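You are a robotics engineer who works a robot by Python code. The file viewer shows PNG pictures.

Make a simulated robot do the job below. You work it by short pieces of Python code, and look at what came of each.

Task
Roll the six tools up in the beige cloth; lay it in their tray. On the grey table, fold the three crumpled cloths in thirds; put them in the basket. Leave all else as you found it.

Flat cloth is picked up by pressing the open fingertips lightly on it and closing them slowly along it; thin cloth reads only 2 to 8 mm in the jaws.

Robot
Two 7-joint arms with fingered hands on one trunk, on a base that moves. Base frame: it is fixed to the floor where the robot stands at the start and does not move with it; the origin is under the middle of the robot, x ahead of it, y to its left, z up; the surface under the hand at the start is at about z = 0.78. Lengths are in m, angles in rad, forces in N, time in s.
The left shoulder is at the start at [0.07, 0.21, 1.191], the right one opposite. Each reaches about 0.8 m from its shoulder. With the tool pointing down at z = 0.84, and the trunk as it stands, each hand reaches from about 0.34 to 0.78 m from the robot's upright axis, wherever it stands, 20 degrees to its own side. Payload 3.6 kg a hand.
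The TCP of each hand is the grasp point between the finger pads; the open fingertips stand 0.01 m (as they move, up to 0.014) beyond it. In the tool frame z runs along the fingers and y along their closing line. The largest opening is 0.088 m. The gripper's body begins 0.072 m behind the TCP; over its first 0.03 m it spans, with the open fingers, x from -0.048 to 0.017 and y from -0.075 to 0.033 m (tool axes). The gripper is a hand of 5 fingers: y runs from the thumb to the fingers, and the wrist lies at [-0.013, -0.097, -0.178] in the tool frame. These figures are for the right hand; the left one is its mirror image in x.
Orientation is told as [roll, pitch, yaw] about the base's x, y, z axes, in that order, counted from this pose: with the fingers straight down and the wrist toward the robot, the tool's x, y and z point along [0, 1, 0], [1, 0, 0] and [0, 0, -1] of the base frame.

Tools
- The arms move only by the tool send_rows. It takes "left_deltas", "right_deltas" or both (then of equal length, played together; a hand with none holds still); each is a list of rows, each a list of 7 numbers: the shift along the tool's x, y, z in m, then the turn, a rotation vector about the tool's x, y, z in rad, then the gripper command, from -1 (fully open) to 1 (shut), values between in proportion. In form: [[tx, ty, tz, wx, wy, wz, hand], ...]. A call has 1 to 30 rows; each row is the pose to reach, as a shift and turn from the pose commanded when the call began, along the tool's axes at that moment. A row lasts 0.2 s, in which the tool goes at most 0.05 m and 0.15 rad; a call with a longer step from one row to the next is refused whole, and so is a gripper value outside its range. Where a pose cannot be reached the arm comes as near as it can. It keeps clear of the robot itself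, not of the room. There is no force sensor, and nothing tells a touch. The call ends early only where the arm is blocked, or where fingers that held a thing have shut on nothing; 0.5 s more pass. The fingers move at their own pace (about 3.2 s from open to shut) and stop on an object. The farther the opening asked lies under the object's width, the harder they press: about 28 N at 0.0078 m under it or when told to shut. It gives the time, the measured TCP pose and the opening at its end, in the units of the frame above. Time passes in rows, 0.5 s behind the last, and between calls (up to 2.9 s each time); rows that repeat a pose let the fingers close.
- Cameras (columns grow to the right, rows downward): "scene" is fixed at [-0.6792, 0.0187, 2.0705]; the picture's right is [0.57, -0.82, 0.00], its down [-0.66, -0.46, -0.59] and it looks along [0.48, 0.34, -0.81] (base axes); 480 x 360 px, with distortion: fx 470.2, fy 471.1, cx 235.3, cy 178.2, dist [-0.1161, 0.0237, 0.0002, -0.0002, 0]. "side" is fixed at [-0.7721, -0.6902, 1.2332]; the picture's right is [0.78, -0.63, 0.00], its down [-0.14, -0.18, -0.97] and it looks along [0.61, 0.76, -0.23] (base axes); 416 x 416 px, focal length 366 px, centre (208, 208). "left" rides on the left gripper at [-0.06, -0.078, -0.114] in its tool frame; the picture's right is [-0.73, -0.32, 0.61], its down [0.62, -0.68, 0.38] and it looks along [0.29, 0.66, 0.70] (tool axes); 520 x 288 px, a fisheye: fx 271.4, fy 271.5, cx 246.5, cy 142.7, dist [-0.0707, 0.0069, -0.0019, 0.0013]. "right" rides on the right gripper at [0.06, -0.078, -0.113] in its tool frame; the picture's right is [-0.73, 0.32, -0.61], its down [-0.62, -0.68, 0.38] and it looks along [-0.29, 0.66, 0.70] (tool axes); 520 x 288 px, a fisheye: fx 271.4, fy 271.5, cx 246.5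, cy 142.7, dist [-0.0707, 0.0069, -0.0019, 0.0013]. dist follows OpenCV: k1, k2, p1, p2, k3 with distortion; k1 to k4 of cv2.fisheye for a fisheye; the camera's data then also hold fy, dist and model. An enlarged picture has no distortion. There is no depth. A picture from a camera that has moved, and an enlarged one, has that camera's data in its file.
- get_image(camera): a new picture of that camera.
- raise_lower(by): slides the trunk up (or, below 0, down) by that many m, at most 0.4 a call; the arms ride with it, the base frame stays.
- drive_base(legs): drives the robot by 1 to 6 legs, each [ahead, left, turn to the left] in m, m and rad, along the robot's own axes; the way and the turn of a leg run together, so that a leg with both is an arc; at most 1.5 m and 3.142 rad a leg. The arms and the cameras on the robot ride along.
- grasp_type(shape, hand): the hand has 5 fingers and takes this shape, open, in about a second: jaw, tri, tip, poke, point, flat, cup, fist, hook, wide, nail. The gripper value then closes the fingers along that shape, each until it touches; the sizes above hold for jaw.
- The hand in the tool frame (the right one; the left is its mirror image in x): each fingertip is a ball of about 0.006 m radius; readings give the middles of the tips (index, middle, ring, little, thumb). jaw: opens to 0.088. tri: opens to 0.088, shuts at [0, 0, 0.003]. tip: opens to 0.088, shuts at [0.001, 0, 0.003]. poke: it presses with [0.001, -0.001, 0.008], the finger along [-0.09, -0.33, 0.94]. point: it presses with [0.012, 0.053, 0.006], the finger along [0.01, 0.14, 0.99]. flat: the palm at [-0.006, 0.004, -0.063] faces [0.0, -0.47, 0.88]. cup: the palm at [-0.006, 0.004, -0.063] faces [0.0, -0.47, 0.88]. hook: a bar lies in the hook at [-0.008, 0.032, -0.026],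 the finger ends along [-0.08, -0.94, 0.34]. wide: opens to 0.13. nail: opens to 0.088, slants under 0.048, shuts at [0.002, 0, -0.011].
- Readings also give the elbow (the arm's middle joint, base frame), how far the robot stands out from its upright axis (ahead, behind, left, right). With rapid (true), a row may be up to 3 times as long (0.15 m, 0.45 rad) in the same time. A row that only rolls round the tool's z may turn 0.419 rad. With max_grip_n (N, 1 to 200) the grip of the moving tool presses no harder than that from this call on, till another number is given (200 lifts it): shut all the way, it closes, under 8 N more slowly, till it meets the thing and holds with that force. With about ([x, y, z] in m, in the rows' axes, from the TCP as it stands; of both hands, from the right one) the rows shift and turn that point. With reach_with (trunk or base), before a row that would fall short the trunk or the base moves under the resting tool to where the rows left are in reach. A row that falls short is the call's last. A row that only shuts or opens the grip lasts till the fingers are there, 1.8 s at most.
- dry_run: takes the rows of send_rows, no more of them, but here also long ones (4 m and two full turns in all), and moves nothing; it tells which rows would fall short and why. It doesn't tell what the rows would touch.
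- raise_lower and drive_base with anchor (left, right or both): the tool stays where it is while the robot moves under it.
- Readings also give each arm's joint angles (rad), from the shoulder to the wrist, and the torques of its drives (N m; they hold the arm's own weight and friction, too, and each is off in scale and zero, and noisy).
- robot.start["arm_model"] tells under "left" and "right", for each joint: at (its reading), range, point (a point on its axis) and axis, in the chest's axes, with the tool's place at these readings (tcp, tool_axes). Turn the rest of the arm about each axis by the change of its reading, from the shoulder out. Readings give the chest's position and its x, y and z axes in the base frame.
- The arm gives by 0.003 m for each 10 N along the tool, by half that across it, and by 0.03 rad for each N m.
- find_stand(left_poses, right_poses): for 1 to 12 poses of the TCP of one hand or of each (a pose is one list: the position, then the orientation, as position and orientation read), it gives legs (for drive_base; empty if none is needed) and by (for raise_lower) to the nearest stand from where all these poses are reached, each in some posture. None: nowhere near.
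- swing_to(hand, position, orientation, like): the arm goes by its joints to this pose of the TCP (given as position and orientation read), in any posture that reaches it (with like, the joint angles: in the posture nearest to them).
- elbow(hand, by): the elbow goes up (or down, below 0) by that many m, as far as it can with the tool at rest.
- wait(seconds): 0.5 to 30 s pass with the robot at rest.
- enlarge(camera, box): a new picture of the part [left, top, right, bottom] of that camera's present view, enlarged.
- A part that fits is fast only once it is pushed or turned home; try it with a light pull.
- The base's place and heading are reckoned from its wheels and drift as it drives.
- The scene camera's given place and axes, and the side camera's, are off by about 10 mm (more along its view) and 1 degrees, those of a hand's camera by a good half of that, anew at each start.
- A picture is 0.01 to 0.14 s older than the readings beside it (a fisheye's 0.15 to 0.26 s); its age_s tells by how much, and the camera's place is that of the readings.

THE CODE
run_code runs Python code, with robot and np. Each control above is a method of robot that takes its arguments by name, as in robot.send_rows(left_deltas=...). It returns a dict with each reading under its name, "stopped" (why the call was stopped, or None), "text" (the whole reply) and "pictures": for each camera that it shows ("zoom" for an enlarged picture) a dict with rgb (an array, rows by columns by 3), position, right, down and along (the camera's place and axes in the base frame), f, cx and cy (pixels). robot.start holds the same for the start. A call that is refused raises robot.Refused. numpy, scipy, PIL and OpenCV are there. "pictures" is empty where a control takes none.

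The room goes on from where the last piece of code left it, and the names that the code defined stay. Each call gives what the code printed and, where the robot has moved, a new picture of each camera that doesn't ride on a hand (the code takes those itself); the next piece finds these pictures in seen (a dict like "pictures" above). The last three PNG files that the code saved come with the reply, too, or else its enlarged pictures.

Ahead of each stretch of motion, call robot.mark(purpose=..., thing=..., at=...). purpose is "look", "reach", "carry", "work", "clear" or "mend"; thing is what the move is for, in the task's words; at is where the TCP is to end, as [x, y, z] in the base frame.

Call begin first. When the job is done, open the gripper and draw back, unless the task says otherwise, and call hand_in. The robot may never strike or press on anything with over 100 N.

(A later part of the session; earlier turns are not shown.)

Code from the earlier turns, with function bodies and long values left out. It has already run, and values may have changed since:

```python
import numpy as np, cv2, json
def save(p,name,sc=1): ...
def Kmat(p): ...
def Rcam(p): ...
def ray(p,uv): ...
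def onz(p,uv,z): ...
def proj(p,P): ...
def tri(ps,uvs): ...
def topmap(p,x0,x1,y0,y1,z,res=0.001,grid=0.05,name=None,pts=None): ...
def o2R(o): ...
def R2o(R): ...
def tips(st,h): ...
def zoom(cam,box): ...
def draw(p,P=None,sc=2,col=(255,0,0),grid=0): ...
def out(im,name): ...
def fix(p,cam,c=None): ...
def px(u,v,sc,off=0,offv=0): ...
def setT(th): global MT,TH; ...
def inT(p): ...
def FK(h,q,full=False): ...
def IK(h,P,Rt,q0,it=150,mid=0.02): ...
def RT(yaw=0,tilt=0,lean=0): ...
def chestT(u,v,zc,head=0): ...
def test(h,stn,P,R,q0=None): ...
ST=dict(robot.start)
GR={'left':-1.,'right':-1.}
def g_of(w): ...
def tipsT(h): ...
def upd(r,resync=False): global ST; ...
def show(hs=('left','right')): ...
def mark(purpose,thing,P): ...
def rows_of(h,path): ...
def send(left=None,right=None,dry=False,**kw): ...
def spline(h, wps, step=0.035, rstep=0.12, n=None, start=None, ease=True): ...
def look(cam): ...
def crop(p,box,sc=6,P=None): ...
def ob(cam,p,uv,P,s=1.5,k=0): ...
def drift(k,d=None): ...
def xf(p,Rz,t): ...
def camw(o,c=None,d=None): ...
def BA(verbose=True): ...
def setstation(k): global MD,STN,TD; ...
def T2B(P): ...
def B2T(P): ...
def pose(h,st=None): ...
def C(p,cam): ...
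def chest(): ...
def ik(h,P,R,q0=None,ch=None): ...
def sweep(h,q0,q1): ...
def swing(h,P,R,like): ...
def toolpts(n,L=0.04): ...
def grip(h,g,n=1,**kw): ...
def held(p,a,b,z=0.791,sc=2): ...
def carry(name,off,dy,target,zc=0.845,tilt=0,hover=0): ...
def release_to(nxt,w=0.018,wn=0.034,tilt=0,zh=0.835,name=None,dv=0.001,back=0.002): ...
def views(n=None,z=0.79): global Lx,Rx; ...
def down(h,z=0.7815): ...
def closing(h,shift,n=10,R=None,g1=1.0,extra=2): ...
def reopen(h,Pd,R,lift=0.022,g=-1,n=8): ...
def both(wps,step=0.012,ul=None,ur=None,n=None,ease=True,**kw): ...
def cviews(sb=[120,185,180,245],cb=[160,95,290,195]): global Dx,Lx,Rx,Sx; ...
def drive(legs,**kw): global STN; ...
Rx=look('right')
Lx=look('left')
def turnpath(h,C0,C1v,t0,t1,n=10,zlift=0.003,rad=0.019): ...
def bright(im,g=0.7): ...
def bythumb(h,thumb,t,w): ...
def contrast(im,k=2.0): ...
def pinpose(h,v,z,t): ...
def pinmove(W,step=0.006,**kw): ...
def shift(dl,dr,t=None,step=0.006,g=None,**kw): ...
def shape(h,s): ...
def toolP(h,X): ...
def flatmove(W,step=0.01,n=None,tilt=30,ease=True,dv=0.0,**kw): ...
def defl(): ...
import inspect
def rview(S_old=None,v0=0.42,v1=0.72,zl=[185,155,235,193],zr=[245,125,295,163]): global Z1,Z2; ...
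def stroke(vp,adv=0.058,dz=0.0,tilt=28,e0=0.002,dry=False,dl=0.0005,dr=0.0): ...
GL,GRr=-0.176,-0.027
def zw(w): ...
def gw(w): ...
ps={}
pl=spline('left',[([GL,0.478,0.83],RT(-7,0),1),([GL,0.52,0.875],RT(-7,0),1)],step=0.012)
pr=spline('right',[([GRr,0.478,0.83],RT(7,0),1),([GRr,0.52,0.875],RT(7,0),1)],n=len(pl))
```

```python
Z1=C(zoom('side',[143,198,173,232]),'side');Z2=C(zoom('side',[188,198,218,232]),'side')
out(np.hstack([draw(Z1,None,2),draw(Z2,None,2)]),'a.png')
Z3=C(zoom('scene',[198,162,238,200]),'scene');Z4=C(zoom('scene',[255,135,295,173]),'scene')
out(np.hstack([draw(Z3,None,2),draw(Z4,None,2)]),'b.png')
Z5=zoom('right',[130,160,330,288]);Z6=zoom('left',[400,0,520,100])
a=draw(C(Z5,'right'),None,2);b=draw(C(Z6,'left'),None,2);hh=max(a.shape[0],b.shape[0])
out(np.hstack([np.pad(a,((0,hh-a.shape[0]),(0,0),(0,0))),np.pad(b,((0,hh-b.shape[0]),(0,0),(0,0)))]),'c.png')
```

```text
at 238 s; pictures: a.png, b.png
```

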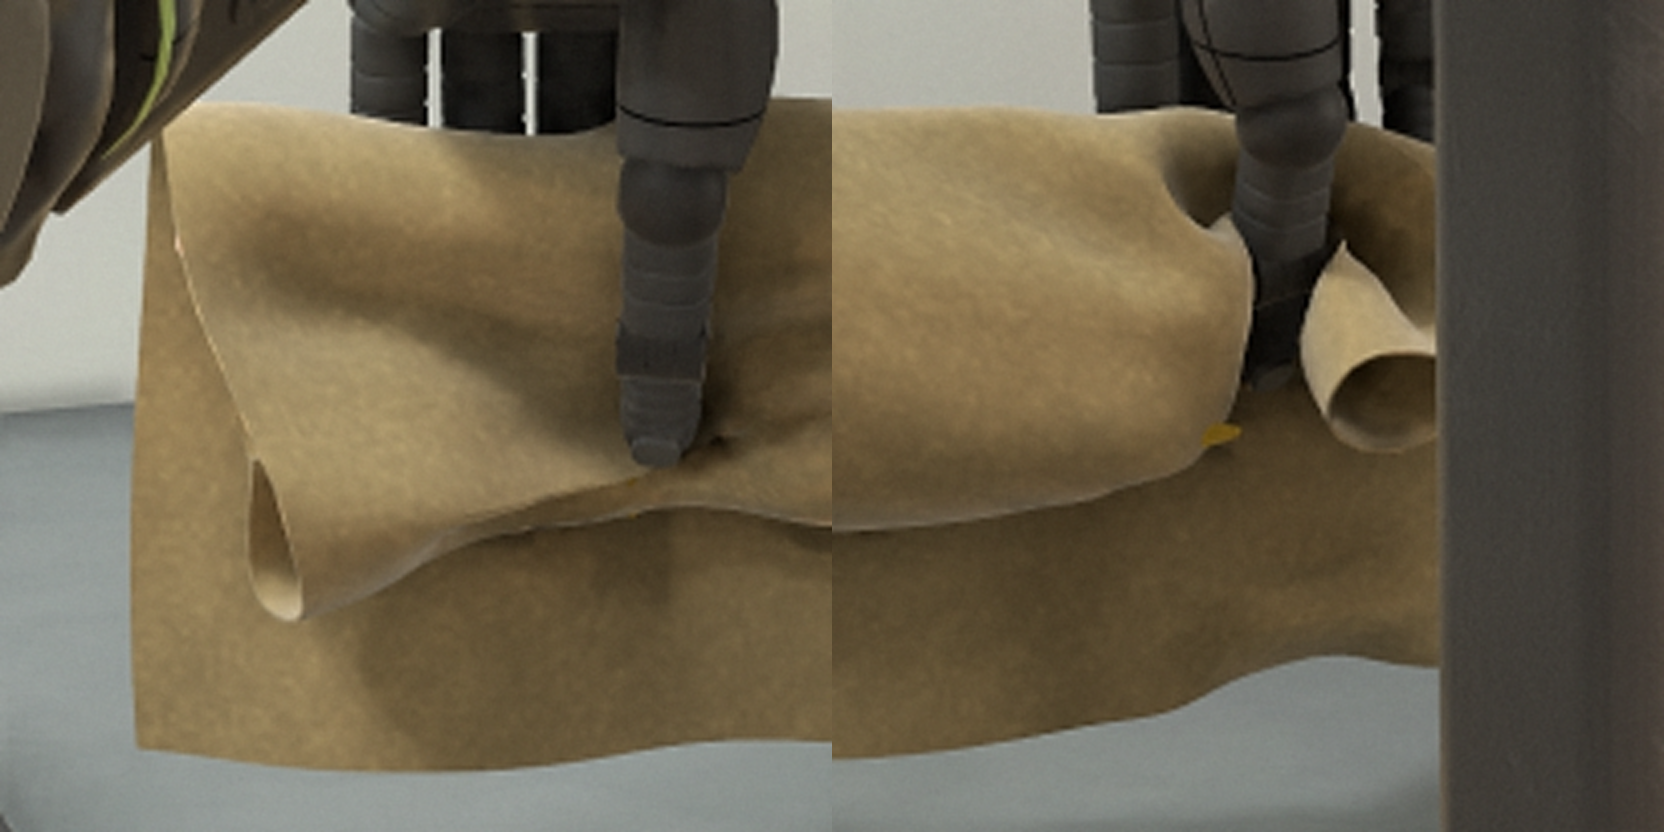

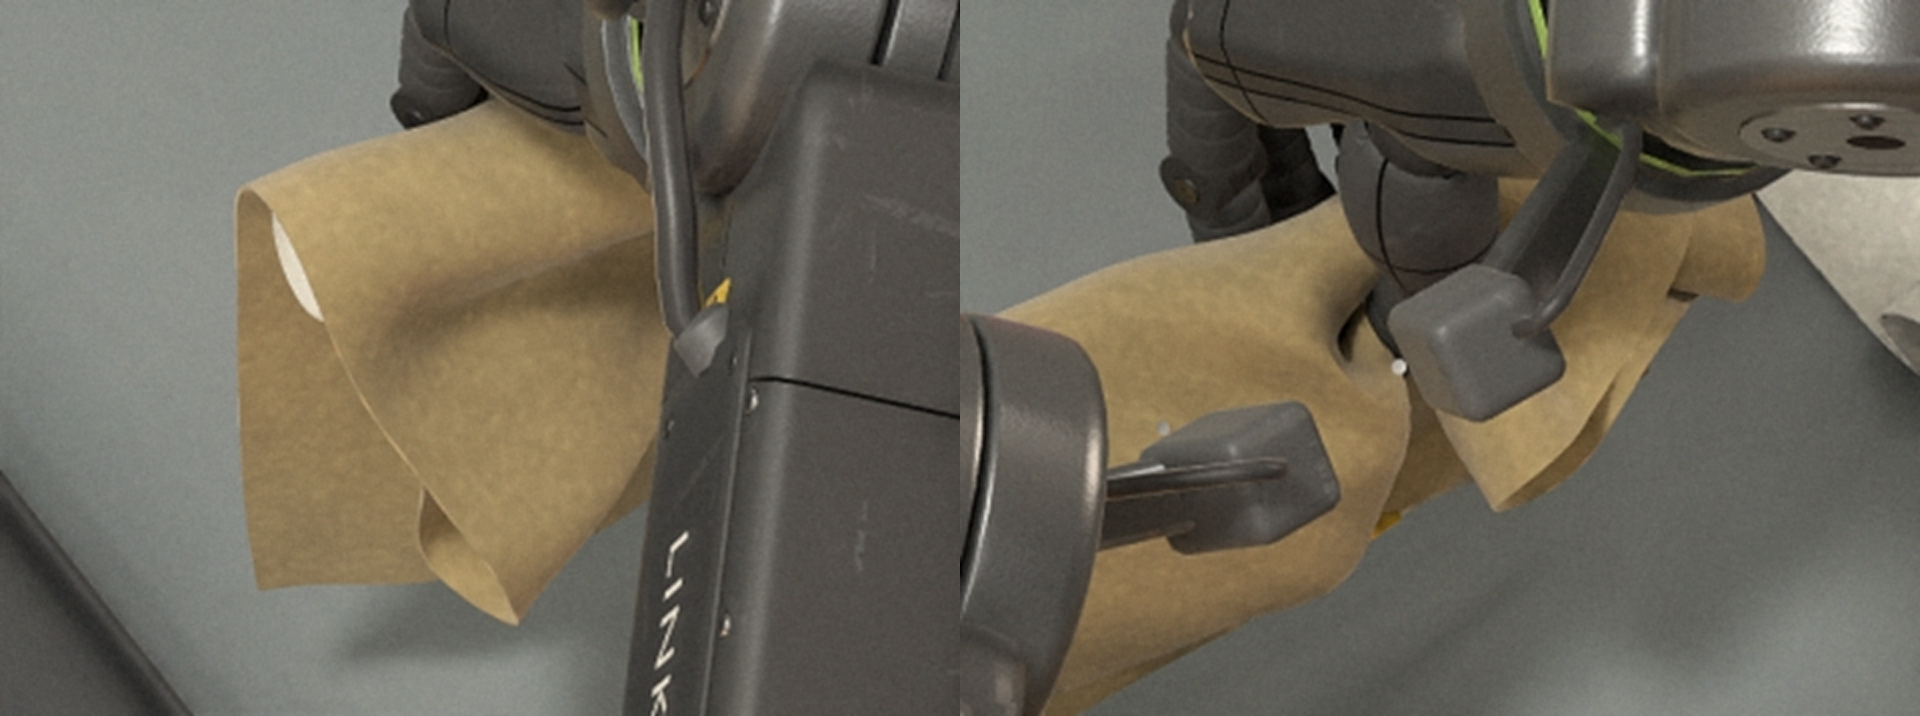

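```python
mark('carry','beige cloth roll with the six tools',[GL-0.36,0.60,0.80])
r=drive([[0,0.32,0]])
show()
print(ST['robot x, y, heading'])
cviews(sb=[25,175,155,265],cb=[60,150,230,290])
```

```text
left [-0.4961  0.5151  0.8756] err mm [ 0. -0. -0.] deg [-0.  0.  0.] w 0.0115 q [0.372, 0.281, -0.684, 1.733, 0.096, -1.295, 0.6] tq [7.96, 0.29, 1.75, 5.56, -0.16, 0.47, -0.06] elb [-0.7   0.19  1.  ]
right [-0.3473  0.5152  0.8765] err mm [ 0. -0. -0.] deg [-0.  0.  0.] w 0.0056 q [0.543, 0.457, -0.948, 1.751, 0.218, -1.262, 0.86] tq [8.03, 0.27, 2.01, 6.81, -0.35, 0.27, -0.01] elb [-0.1   0.23  1.04]
t 249.7 chest [-4.200e-01 -1.000e-03  1.275e+00] stopped None
[-0.3986, 0.1386, 1.249]
at 250 s; pictures: scene, side, a.png, b.png
```

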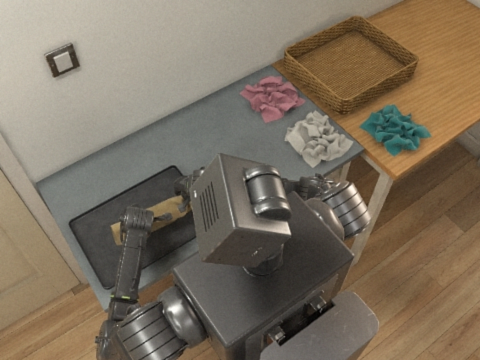

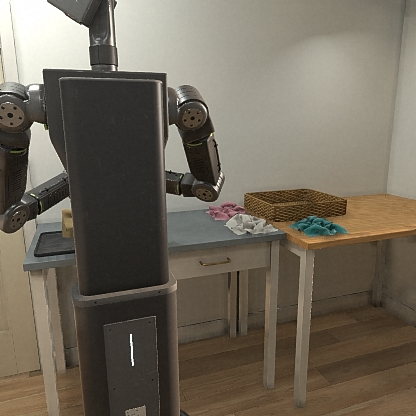

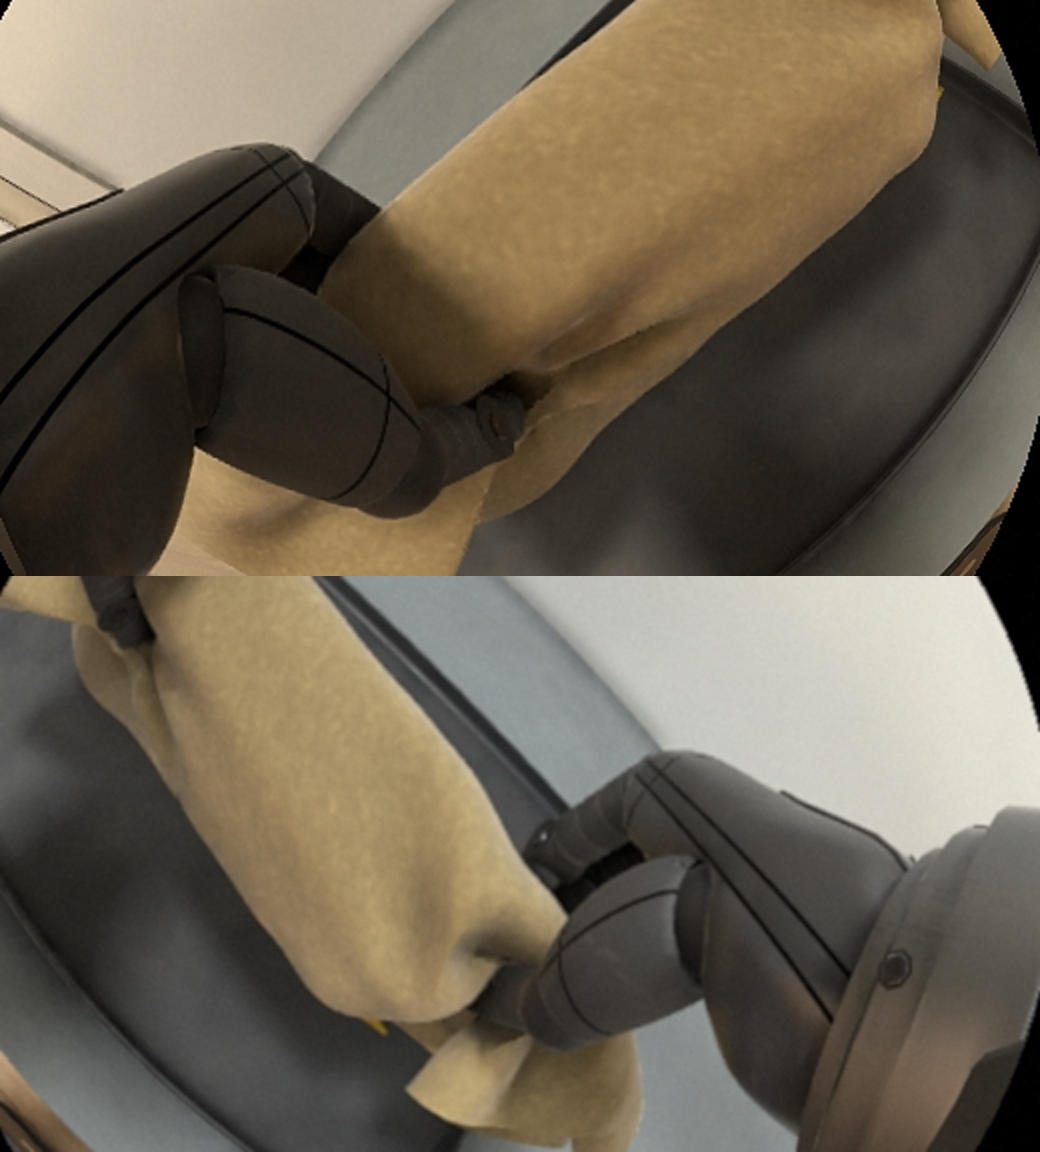

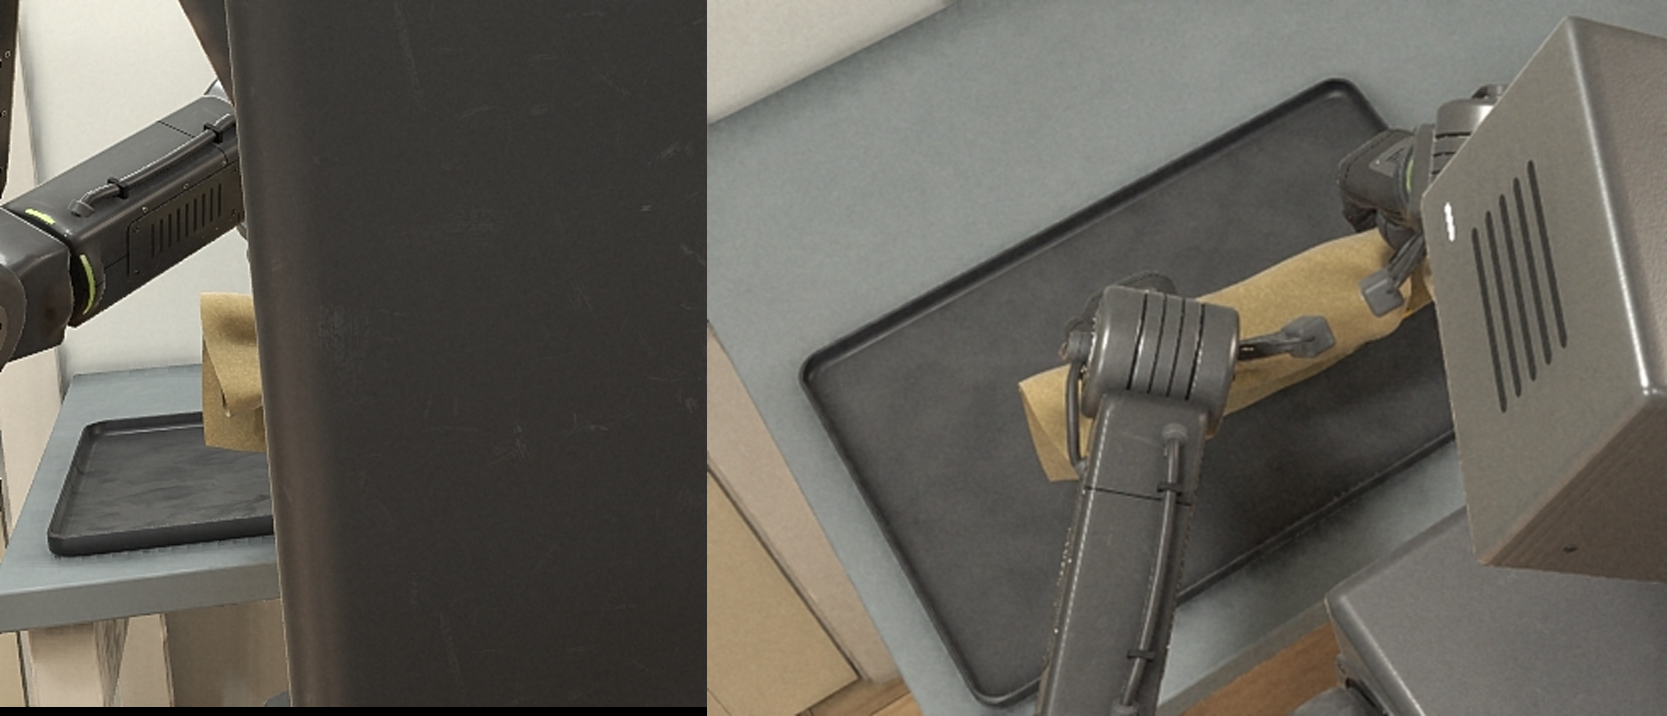

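```python
trr=[]
for a,b in(((-0.675,0.44),(-0.275,0.44)),((-0.275,0.44),(-0.275,0.72)),((-0.275,0.72),(-0.675,0.72)),((-0.675,0.72),(-0.675,0.44))):
    trr+=[np.r_[np.array(a)+(np.array(b)-a)*t,0.7955] for t in np.linspace(0,1,21)]
trr=np.array(trr)
camp=[toolP('left',[-0.06,-0.078,-0.114]),toolP('right',[0.06,-0.078,-0.113])]
out(np.vstack([draw(Lx,trr),draw(Rx,trr)]),'a.png')
out(draw(Sx,np.vstack([trr,camp]),3),'b.png')
K1=C(zoom('scene',[232,68,312,128]),'scene');K2=C(zoom('scene',[280,108,360,168]),'scene');K3=C(zoom('scene',[356,100,436,160]),'scene');K4=C(zoom('scene',[275,10,425,122]),'scene')
KS=C(zoom('side',[200,170,350,270]),'side')
out(np.vstack([np.hstack([draw(K1,None,2),draw(K2,None,2)]),np.hstack([draw(K3,None,2),cv2.resize(draw(K4,None,2),draw(K3,None,2).shape[1::-1])])]),'c.png')
```

```text
at 253 s; pictures: a.png, b.png, c.png
```

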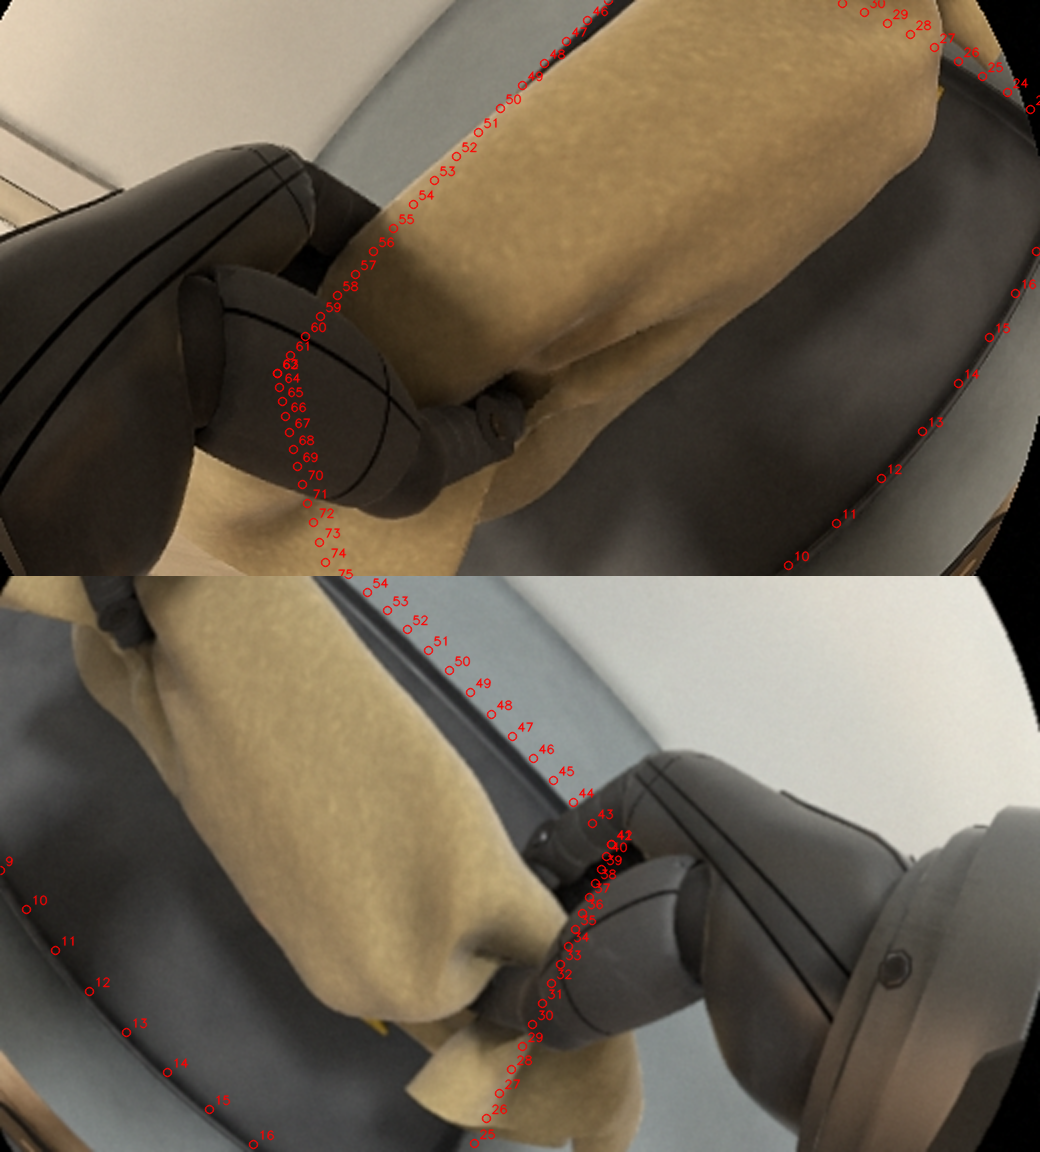

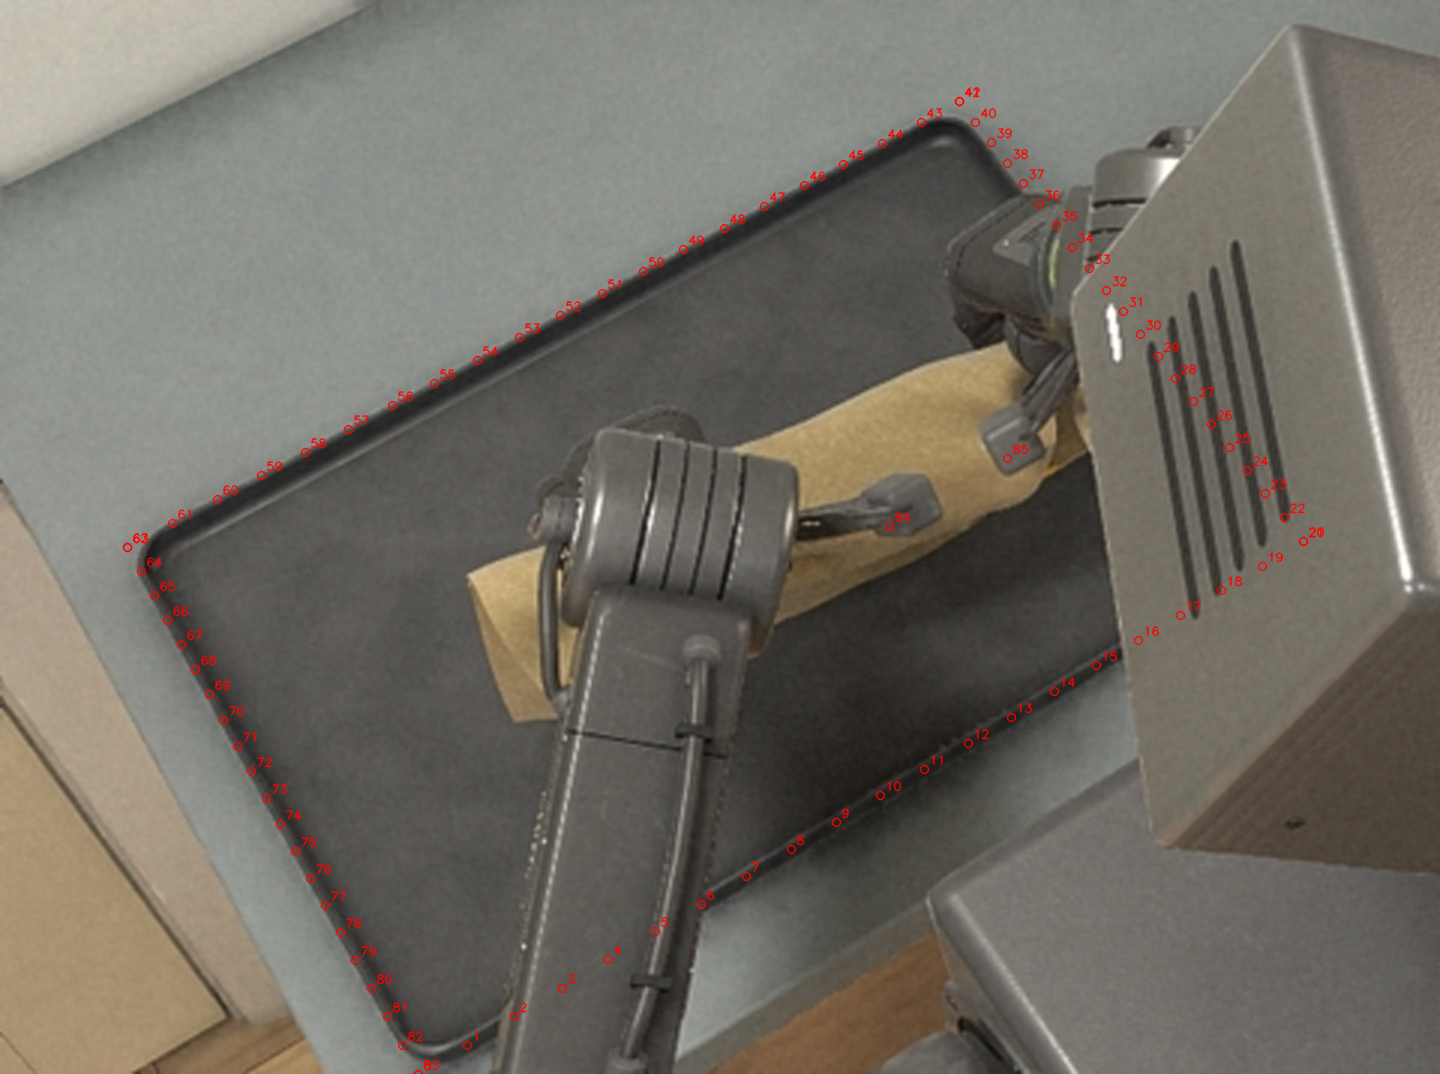

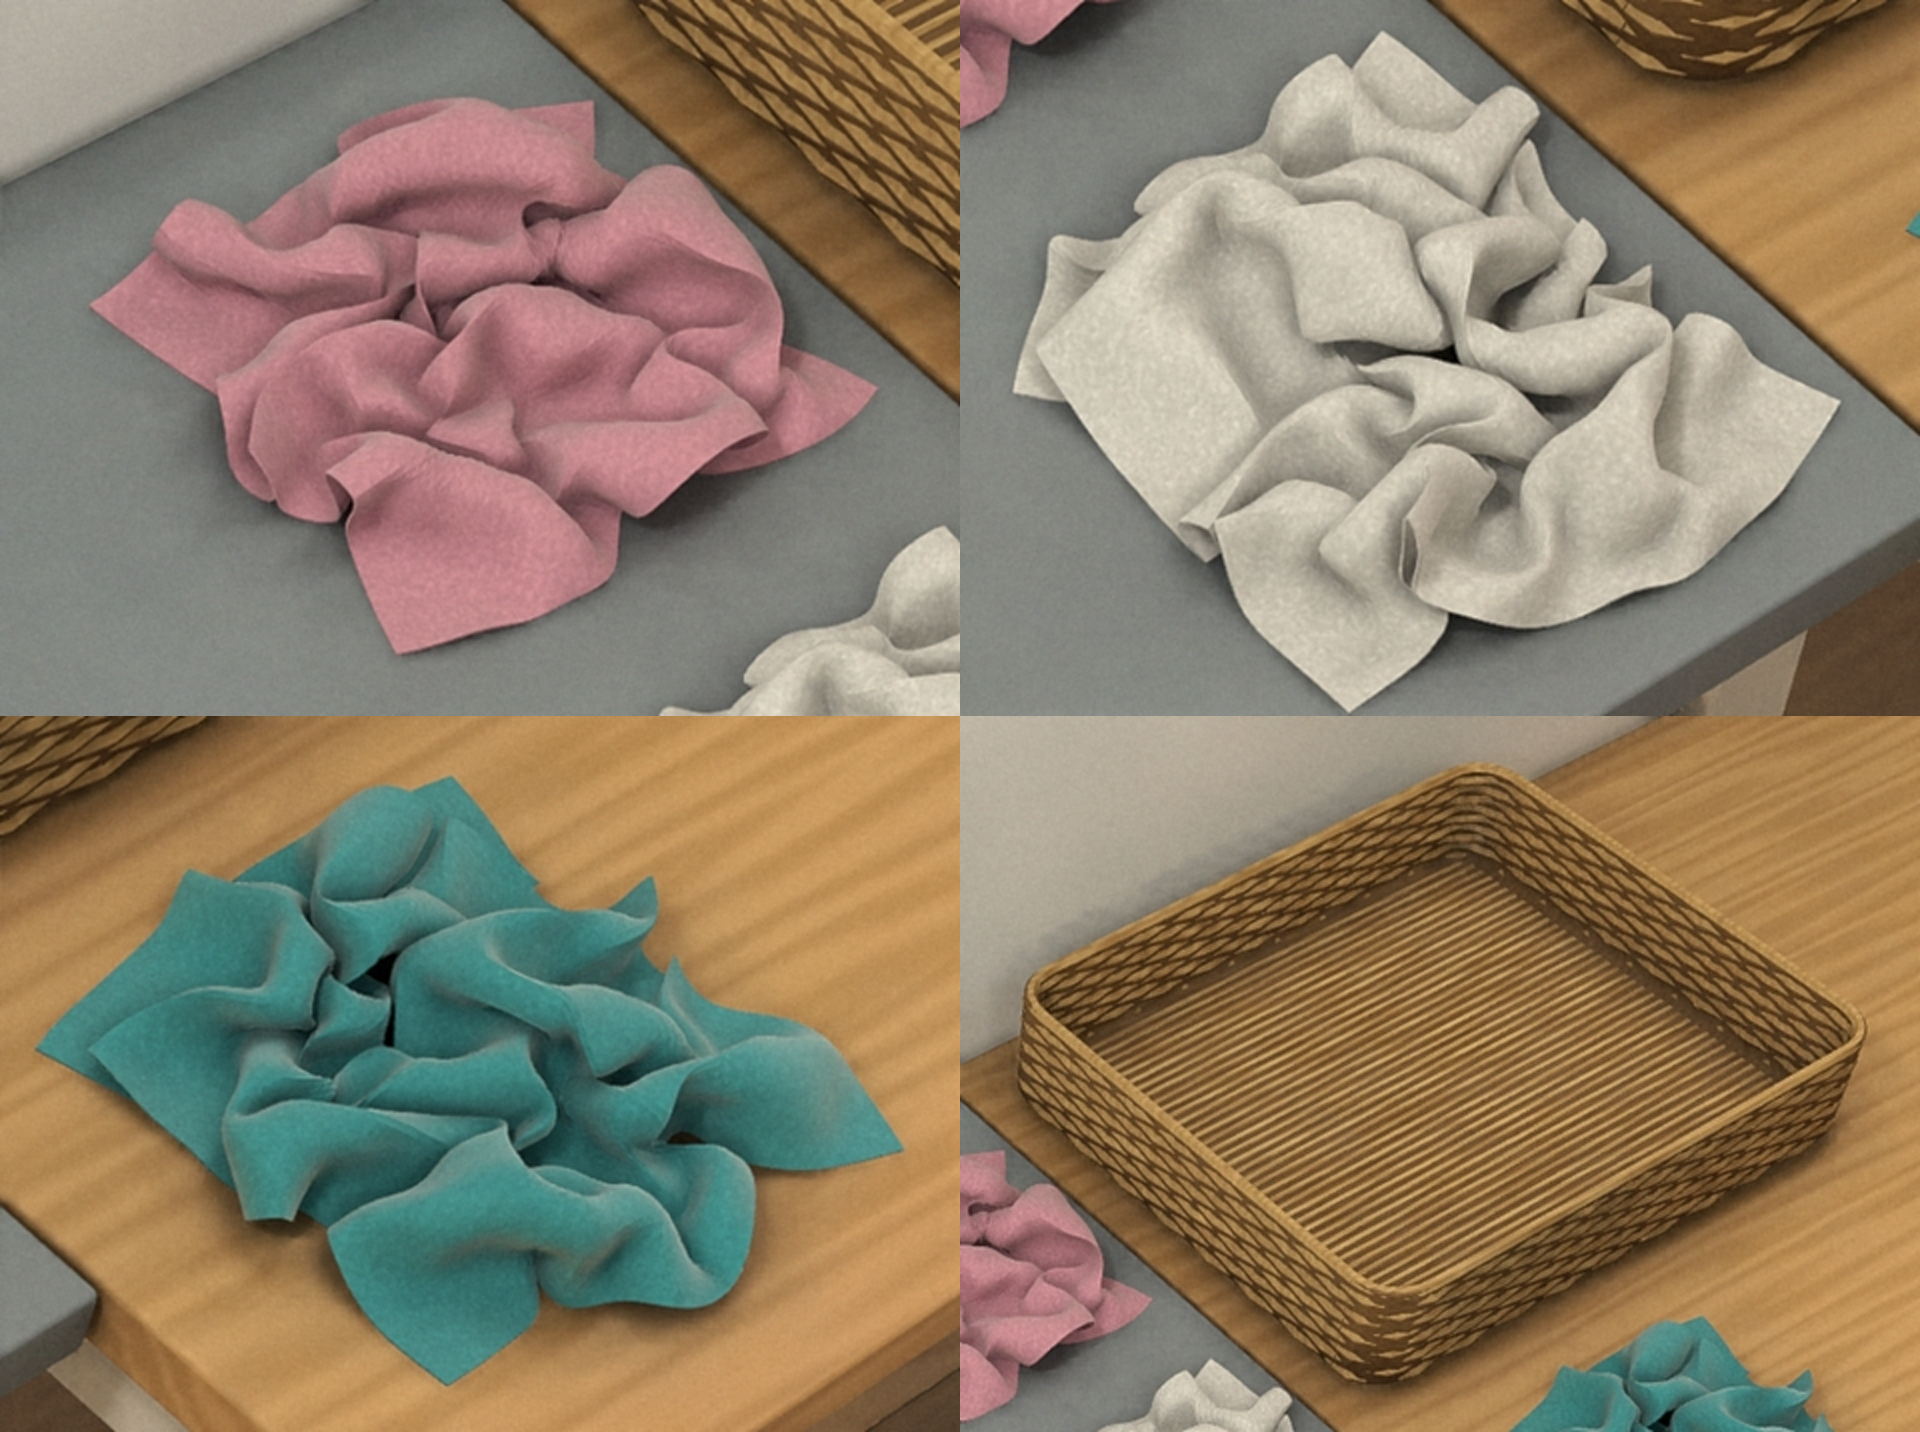

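```python
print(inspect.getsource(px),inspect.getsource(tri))
Y=tri([Lx,Rx],[(941/2,92/2),(386/2,(1033-576)/2)]);print(Y,pose('right')[0],pose('left')[0])
# silhouettes of the bundle in the plane midway between the hands, from the hand cameras
def onu(p,uv,u):
    d=ray(p,uv) if 'ray' in globals() else None
    a=onz(p,uv,0.5);c=np.array(p['position']);d=a-c;return c+d*(u-c[0])/d[0]
for nm,uv in(('top',(560,65)),('top',(480,135)),('bot',(800,265)),('bot',(720,335))):
    a=onz(Lx,np.array(uv)/2,0.5);c=np.array(Lx['position']);d=a-c
    print(nm,'cam',c.round(3),'dir',(d/np.linalg.norm(d)).round(3),'angle in vz',np.degrees(np.arctan2(d[2],d[1])).round(1))
print(tipsT('left').round(3),tipsT('right').round(3))
```

```text
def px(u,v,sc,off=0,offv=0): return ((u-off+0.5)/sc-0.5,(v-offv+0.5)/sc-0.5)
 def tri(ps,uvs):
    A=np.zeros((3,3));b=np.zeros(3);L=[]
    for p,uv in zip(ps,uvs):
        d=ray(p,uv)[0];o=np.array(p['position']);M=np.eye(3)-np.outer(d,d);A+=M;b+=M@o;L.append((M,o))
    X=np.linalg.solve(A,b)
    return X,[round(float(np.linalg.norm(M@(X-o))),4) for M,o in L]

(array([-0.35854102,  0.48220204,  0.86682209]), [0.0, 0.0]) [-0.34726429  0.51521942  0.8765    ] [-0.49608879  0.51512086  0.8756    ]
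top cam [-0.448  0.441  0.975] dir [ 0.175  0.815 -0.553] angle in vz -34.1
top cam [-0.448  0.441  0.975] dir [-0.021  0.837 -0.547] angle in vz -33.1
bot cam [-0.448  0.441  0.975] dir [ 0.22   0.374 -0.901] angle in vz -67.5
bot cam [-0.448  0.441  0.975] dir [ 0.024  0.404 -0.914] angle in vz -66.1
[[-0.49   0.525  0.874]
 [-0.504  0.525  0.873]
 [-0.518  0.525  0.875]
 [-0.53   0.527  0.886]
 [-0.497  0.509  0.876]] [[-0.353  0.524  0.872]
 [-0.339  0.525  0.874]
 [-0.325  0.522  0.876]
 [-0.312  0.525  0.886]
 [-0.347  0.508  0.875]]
at 253 s; pictures: none, as the robot has not moved
```

```python
TL,TR=-0.536,-0.387
ps={}
for h,u,y in(('left',TL,-7),('right',TR,7)):
    ps[h]=spline(h,[([u,0.555,0.852],RT(y,12),1),([u,0.600,0.826],RT(y,27),1),([u,0.622,0.812],RT(y,36),1),([u,0.612,0.803],RT(y,44),1)],n=20)
print(send(ps['left'],ps['right'],dry=True))
for h in ps: print(ik(h,ps[h][-1][0],ps[h][-1][1]))
```

```text
every row is in reach
left fingertips at the last pose, as now bent (base frame): [[-0.297, 0.763, 0.809], [-0.31, 0.768, 0.808], [-0.323, 0.773, 0.808], [-0.338, 0.772, 0.817], [-0.307, 0.754, 0.799]]
right fingertips at the last pose, as now bent (base frame): [[-0.167, 0.72, 0.807], [-0.153, 0.716, 0.807], [-0.141, 0.708, 0.806], [-0.129, 0.699, 0.814], [-0.165, 0.706, 0.797]]
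(array([ 0.21, -0.2 ,  0.13,  1.04, -0.92,  0.23,  0.65]), np.float64(0.0), np.float64(0.0), array([-0.57,  0.16,  0.99]))
(array([ 0.43,  0.11, -0.91,  0.93, -1.48, -0.58,  2.08]), np.float64(0.0), np.float64(0.0), array([-0.2 ,  0.21,  1.  ]))
at 253 s; pictures: scene, side
```

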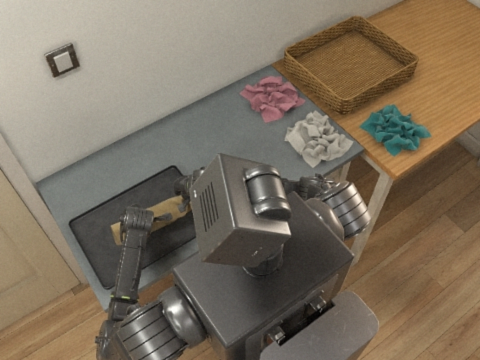

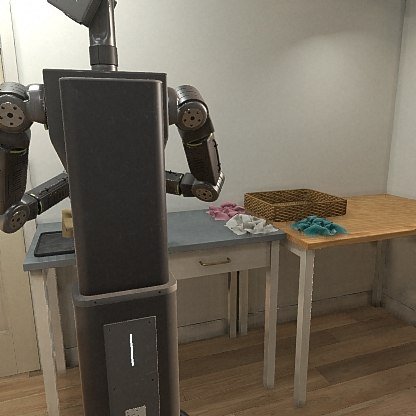

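```python
ps={}
for h,u,y in(('left',TL,-7),('right',TR,7)):
    ps[h]=spline(h,[([u,0.555,0.852],RT(y,12),1),([u,0.600,0.826],RT(y,27),1),([u,0.622,0.812],RT(y,35),1),([u,0.613,0.803],RT(y,42),1)],n=20)
mark('carry','beige cloth roll with the six tools',[TL,0.613,0.803])
r=send(ps['left'],ps['right'])
show()
cviews(sb=[25,195,95,265],cb=[75,170,205,270])
```

```text
left [-0.5351  0.6126  0.8032] err mm [ 0.9 -0.4  0.2] deg [ 0.1 -0.  -0.1] w 0.0107 q [0.201, -0.159, 0.044, 1.075, -0.89, 0.141, 0.695] tq [6.15, -1.52, -0.68, 4.93, 0.05, 0.55, -0.14] elb [-0.58  0.15  0.98]
right [-0.3864  0.6128  0.8033] err mm [ 0.6 -0.2  0.3] deg [ 0.2  0.2 -0.1] w 0.0056 q [0.426, 0.12, -0.901, 0.972, -1.391, -0.567, 1.986] tq [7.91, -1.66, -0.22, 6.34, -0.44, -0.35, 0.03] elb [-0.2   0.21  1.  ]
t 257.5 chest [-0.419 -0.002  1.275] stopped None
at 258 s; pictures: scene, side, a.png, b.png
```

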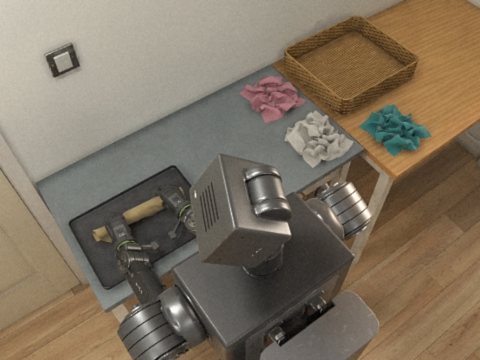

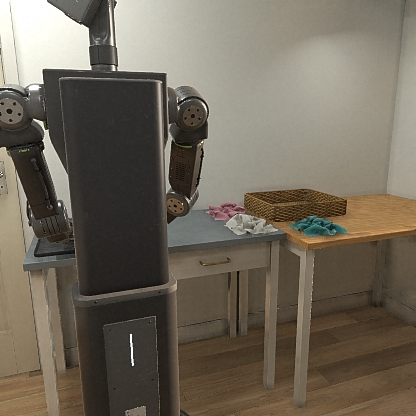

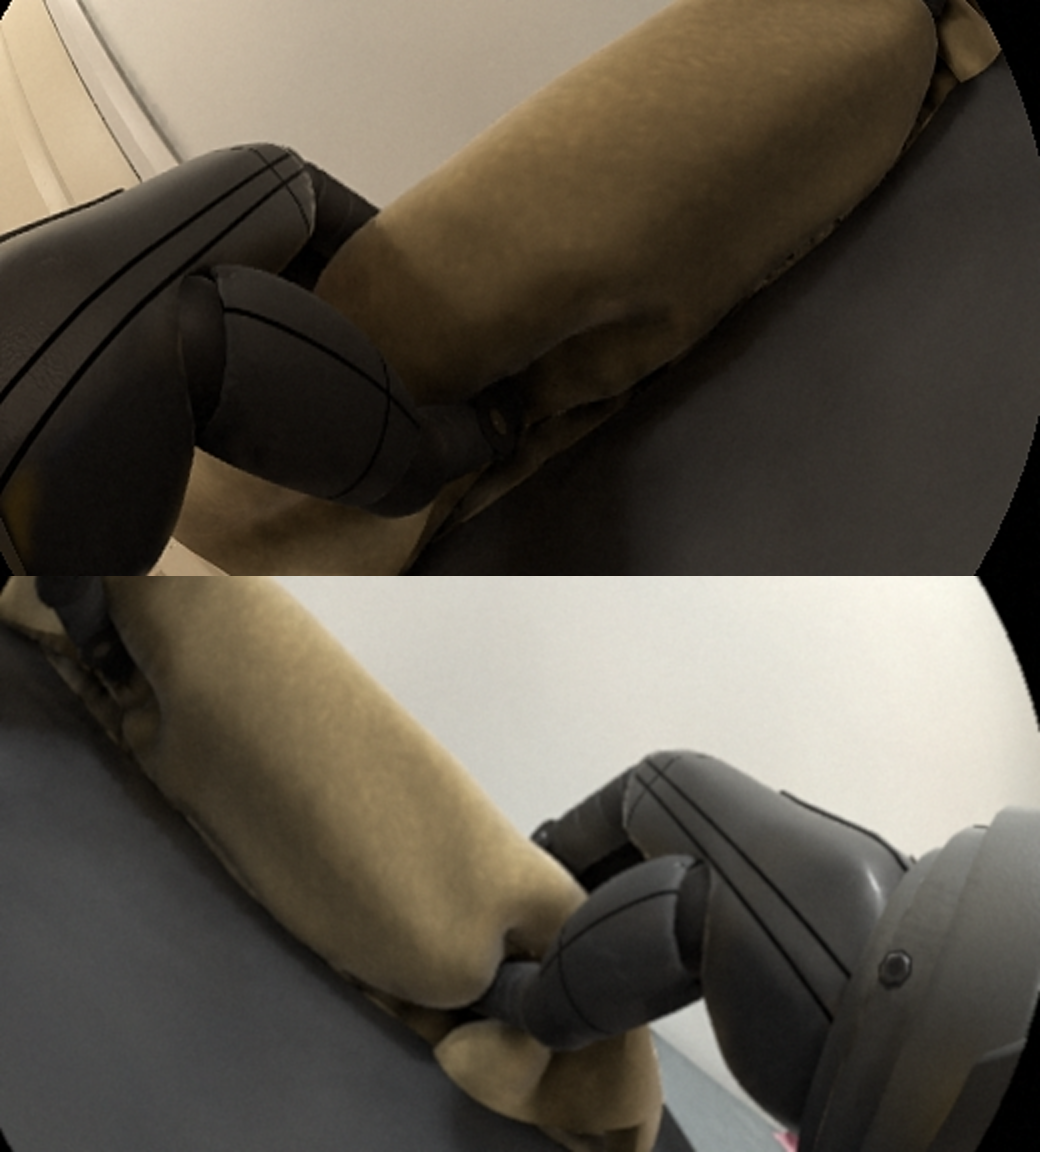

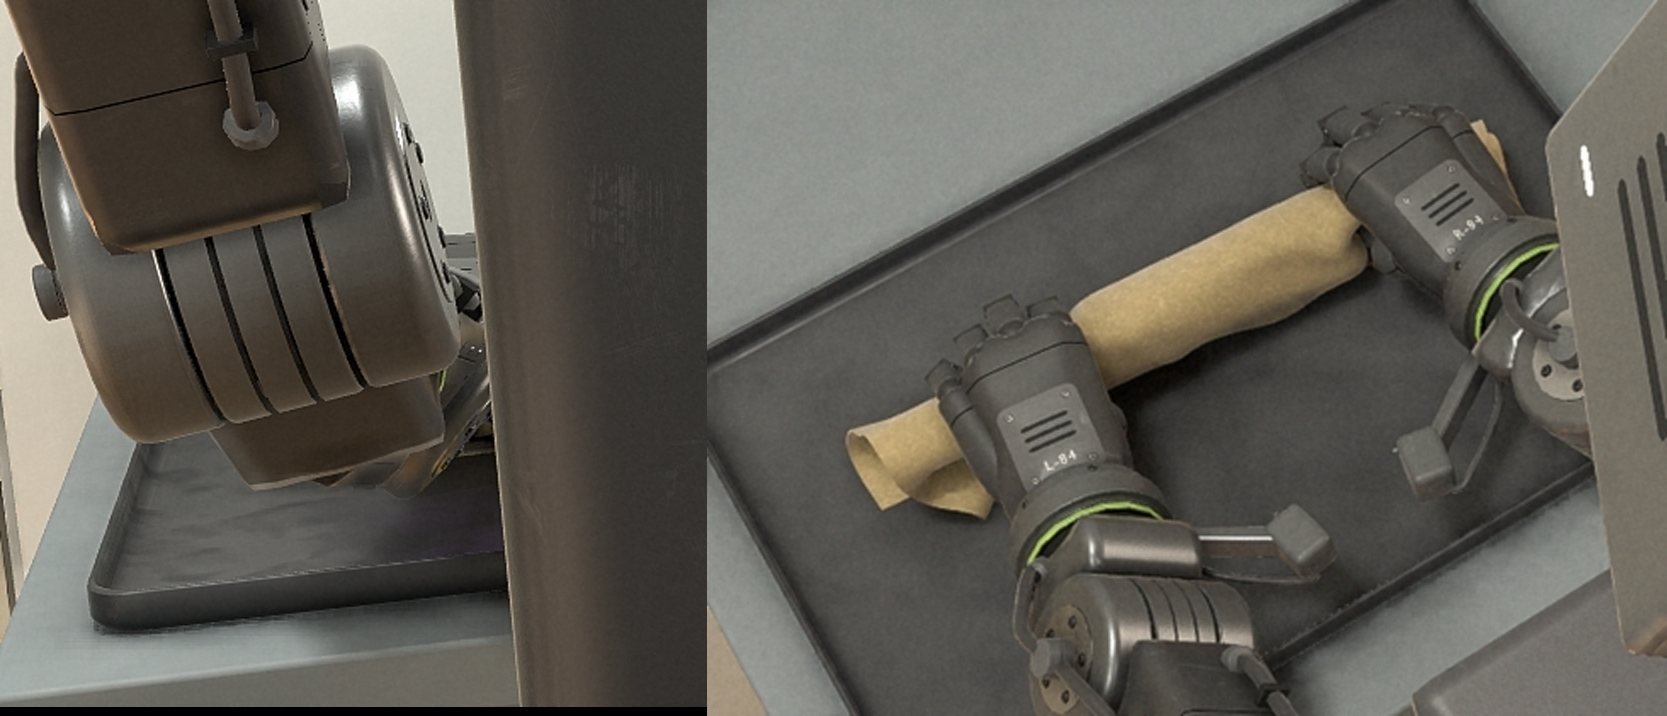

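```python
def gj(w): return 1-2*w/0.088
ps={}
for h,u,y in(('left',TL,-7),('right',TR,7)):
    R=RT(y,42);p=[]
    for i,w in enumerate(np.linspace(0.016,0.064,9)):
        f=(i+1)/9;wl=max(w-0.004,0.008)
        dz=-(wl/2+0.006)*np.sin(np.radians(42))-0.006*np.cos(np.radians(42))
        p.append((np.array([u,0.613-0.018*f,max(0.803,0.7955-dz)]),R,gj(w)))
    p+=spline(h,[([u,0.575,0.838],RT(y,38),gj(0.07)),([u,0.555,0.885],RT(y,20),gj(0.07))],n=9,start=p[-1])
    ps[h]=p
mark('clear','beige cloth roll with the six tools',[TL,0.555,0.885])
r=send(ps['left'],ps['right'])
show()
cviews(sb=[25,195,95,265],cb=[75,170,205,270])
out(topmap(Sx,-0.69,-0.26,0.48,0.70,0.80,res=0.0003,grid=0.02),'c.png')
```

```text
left [-0.5355  0.5545  0.8851] err mm [ 0.5 -0.5  0.1] deg [-0.2  0.1  0.2] w 0.0988 q [0.199, 0.278, -0.492, 1.745, -0.098, -0.876, 0.522] tq [5.97, 1.16, 1.58, 5.62, -0.2, 0.48, -0.09] elb [-0.7   0.15  0.99]
right [-0.3865  0.5547  0.8854] err mm [ 0.5 -0.3  0.4] deg [ 0.1 -0.1 -0. ] w 0.098 q [0.419, 0.311, -0.883, 1.665, -0.241, -1.005, 0.946] tq [7.64, -0.99, 1.16, 6.96, -0.53, 0.28, -0.03] elb [-0.14  0.21  1.01]
t 262.4 chest [-0.419 -0.002  1.274] stopped None
at 263 s; pictures: scene, side, a.png, b.png, c.png
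```

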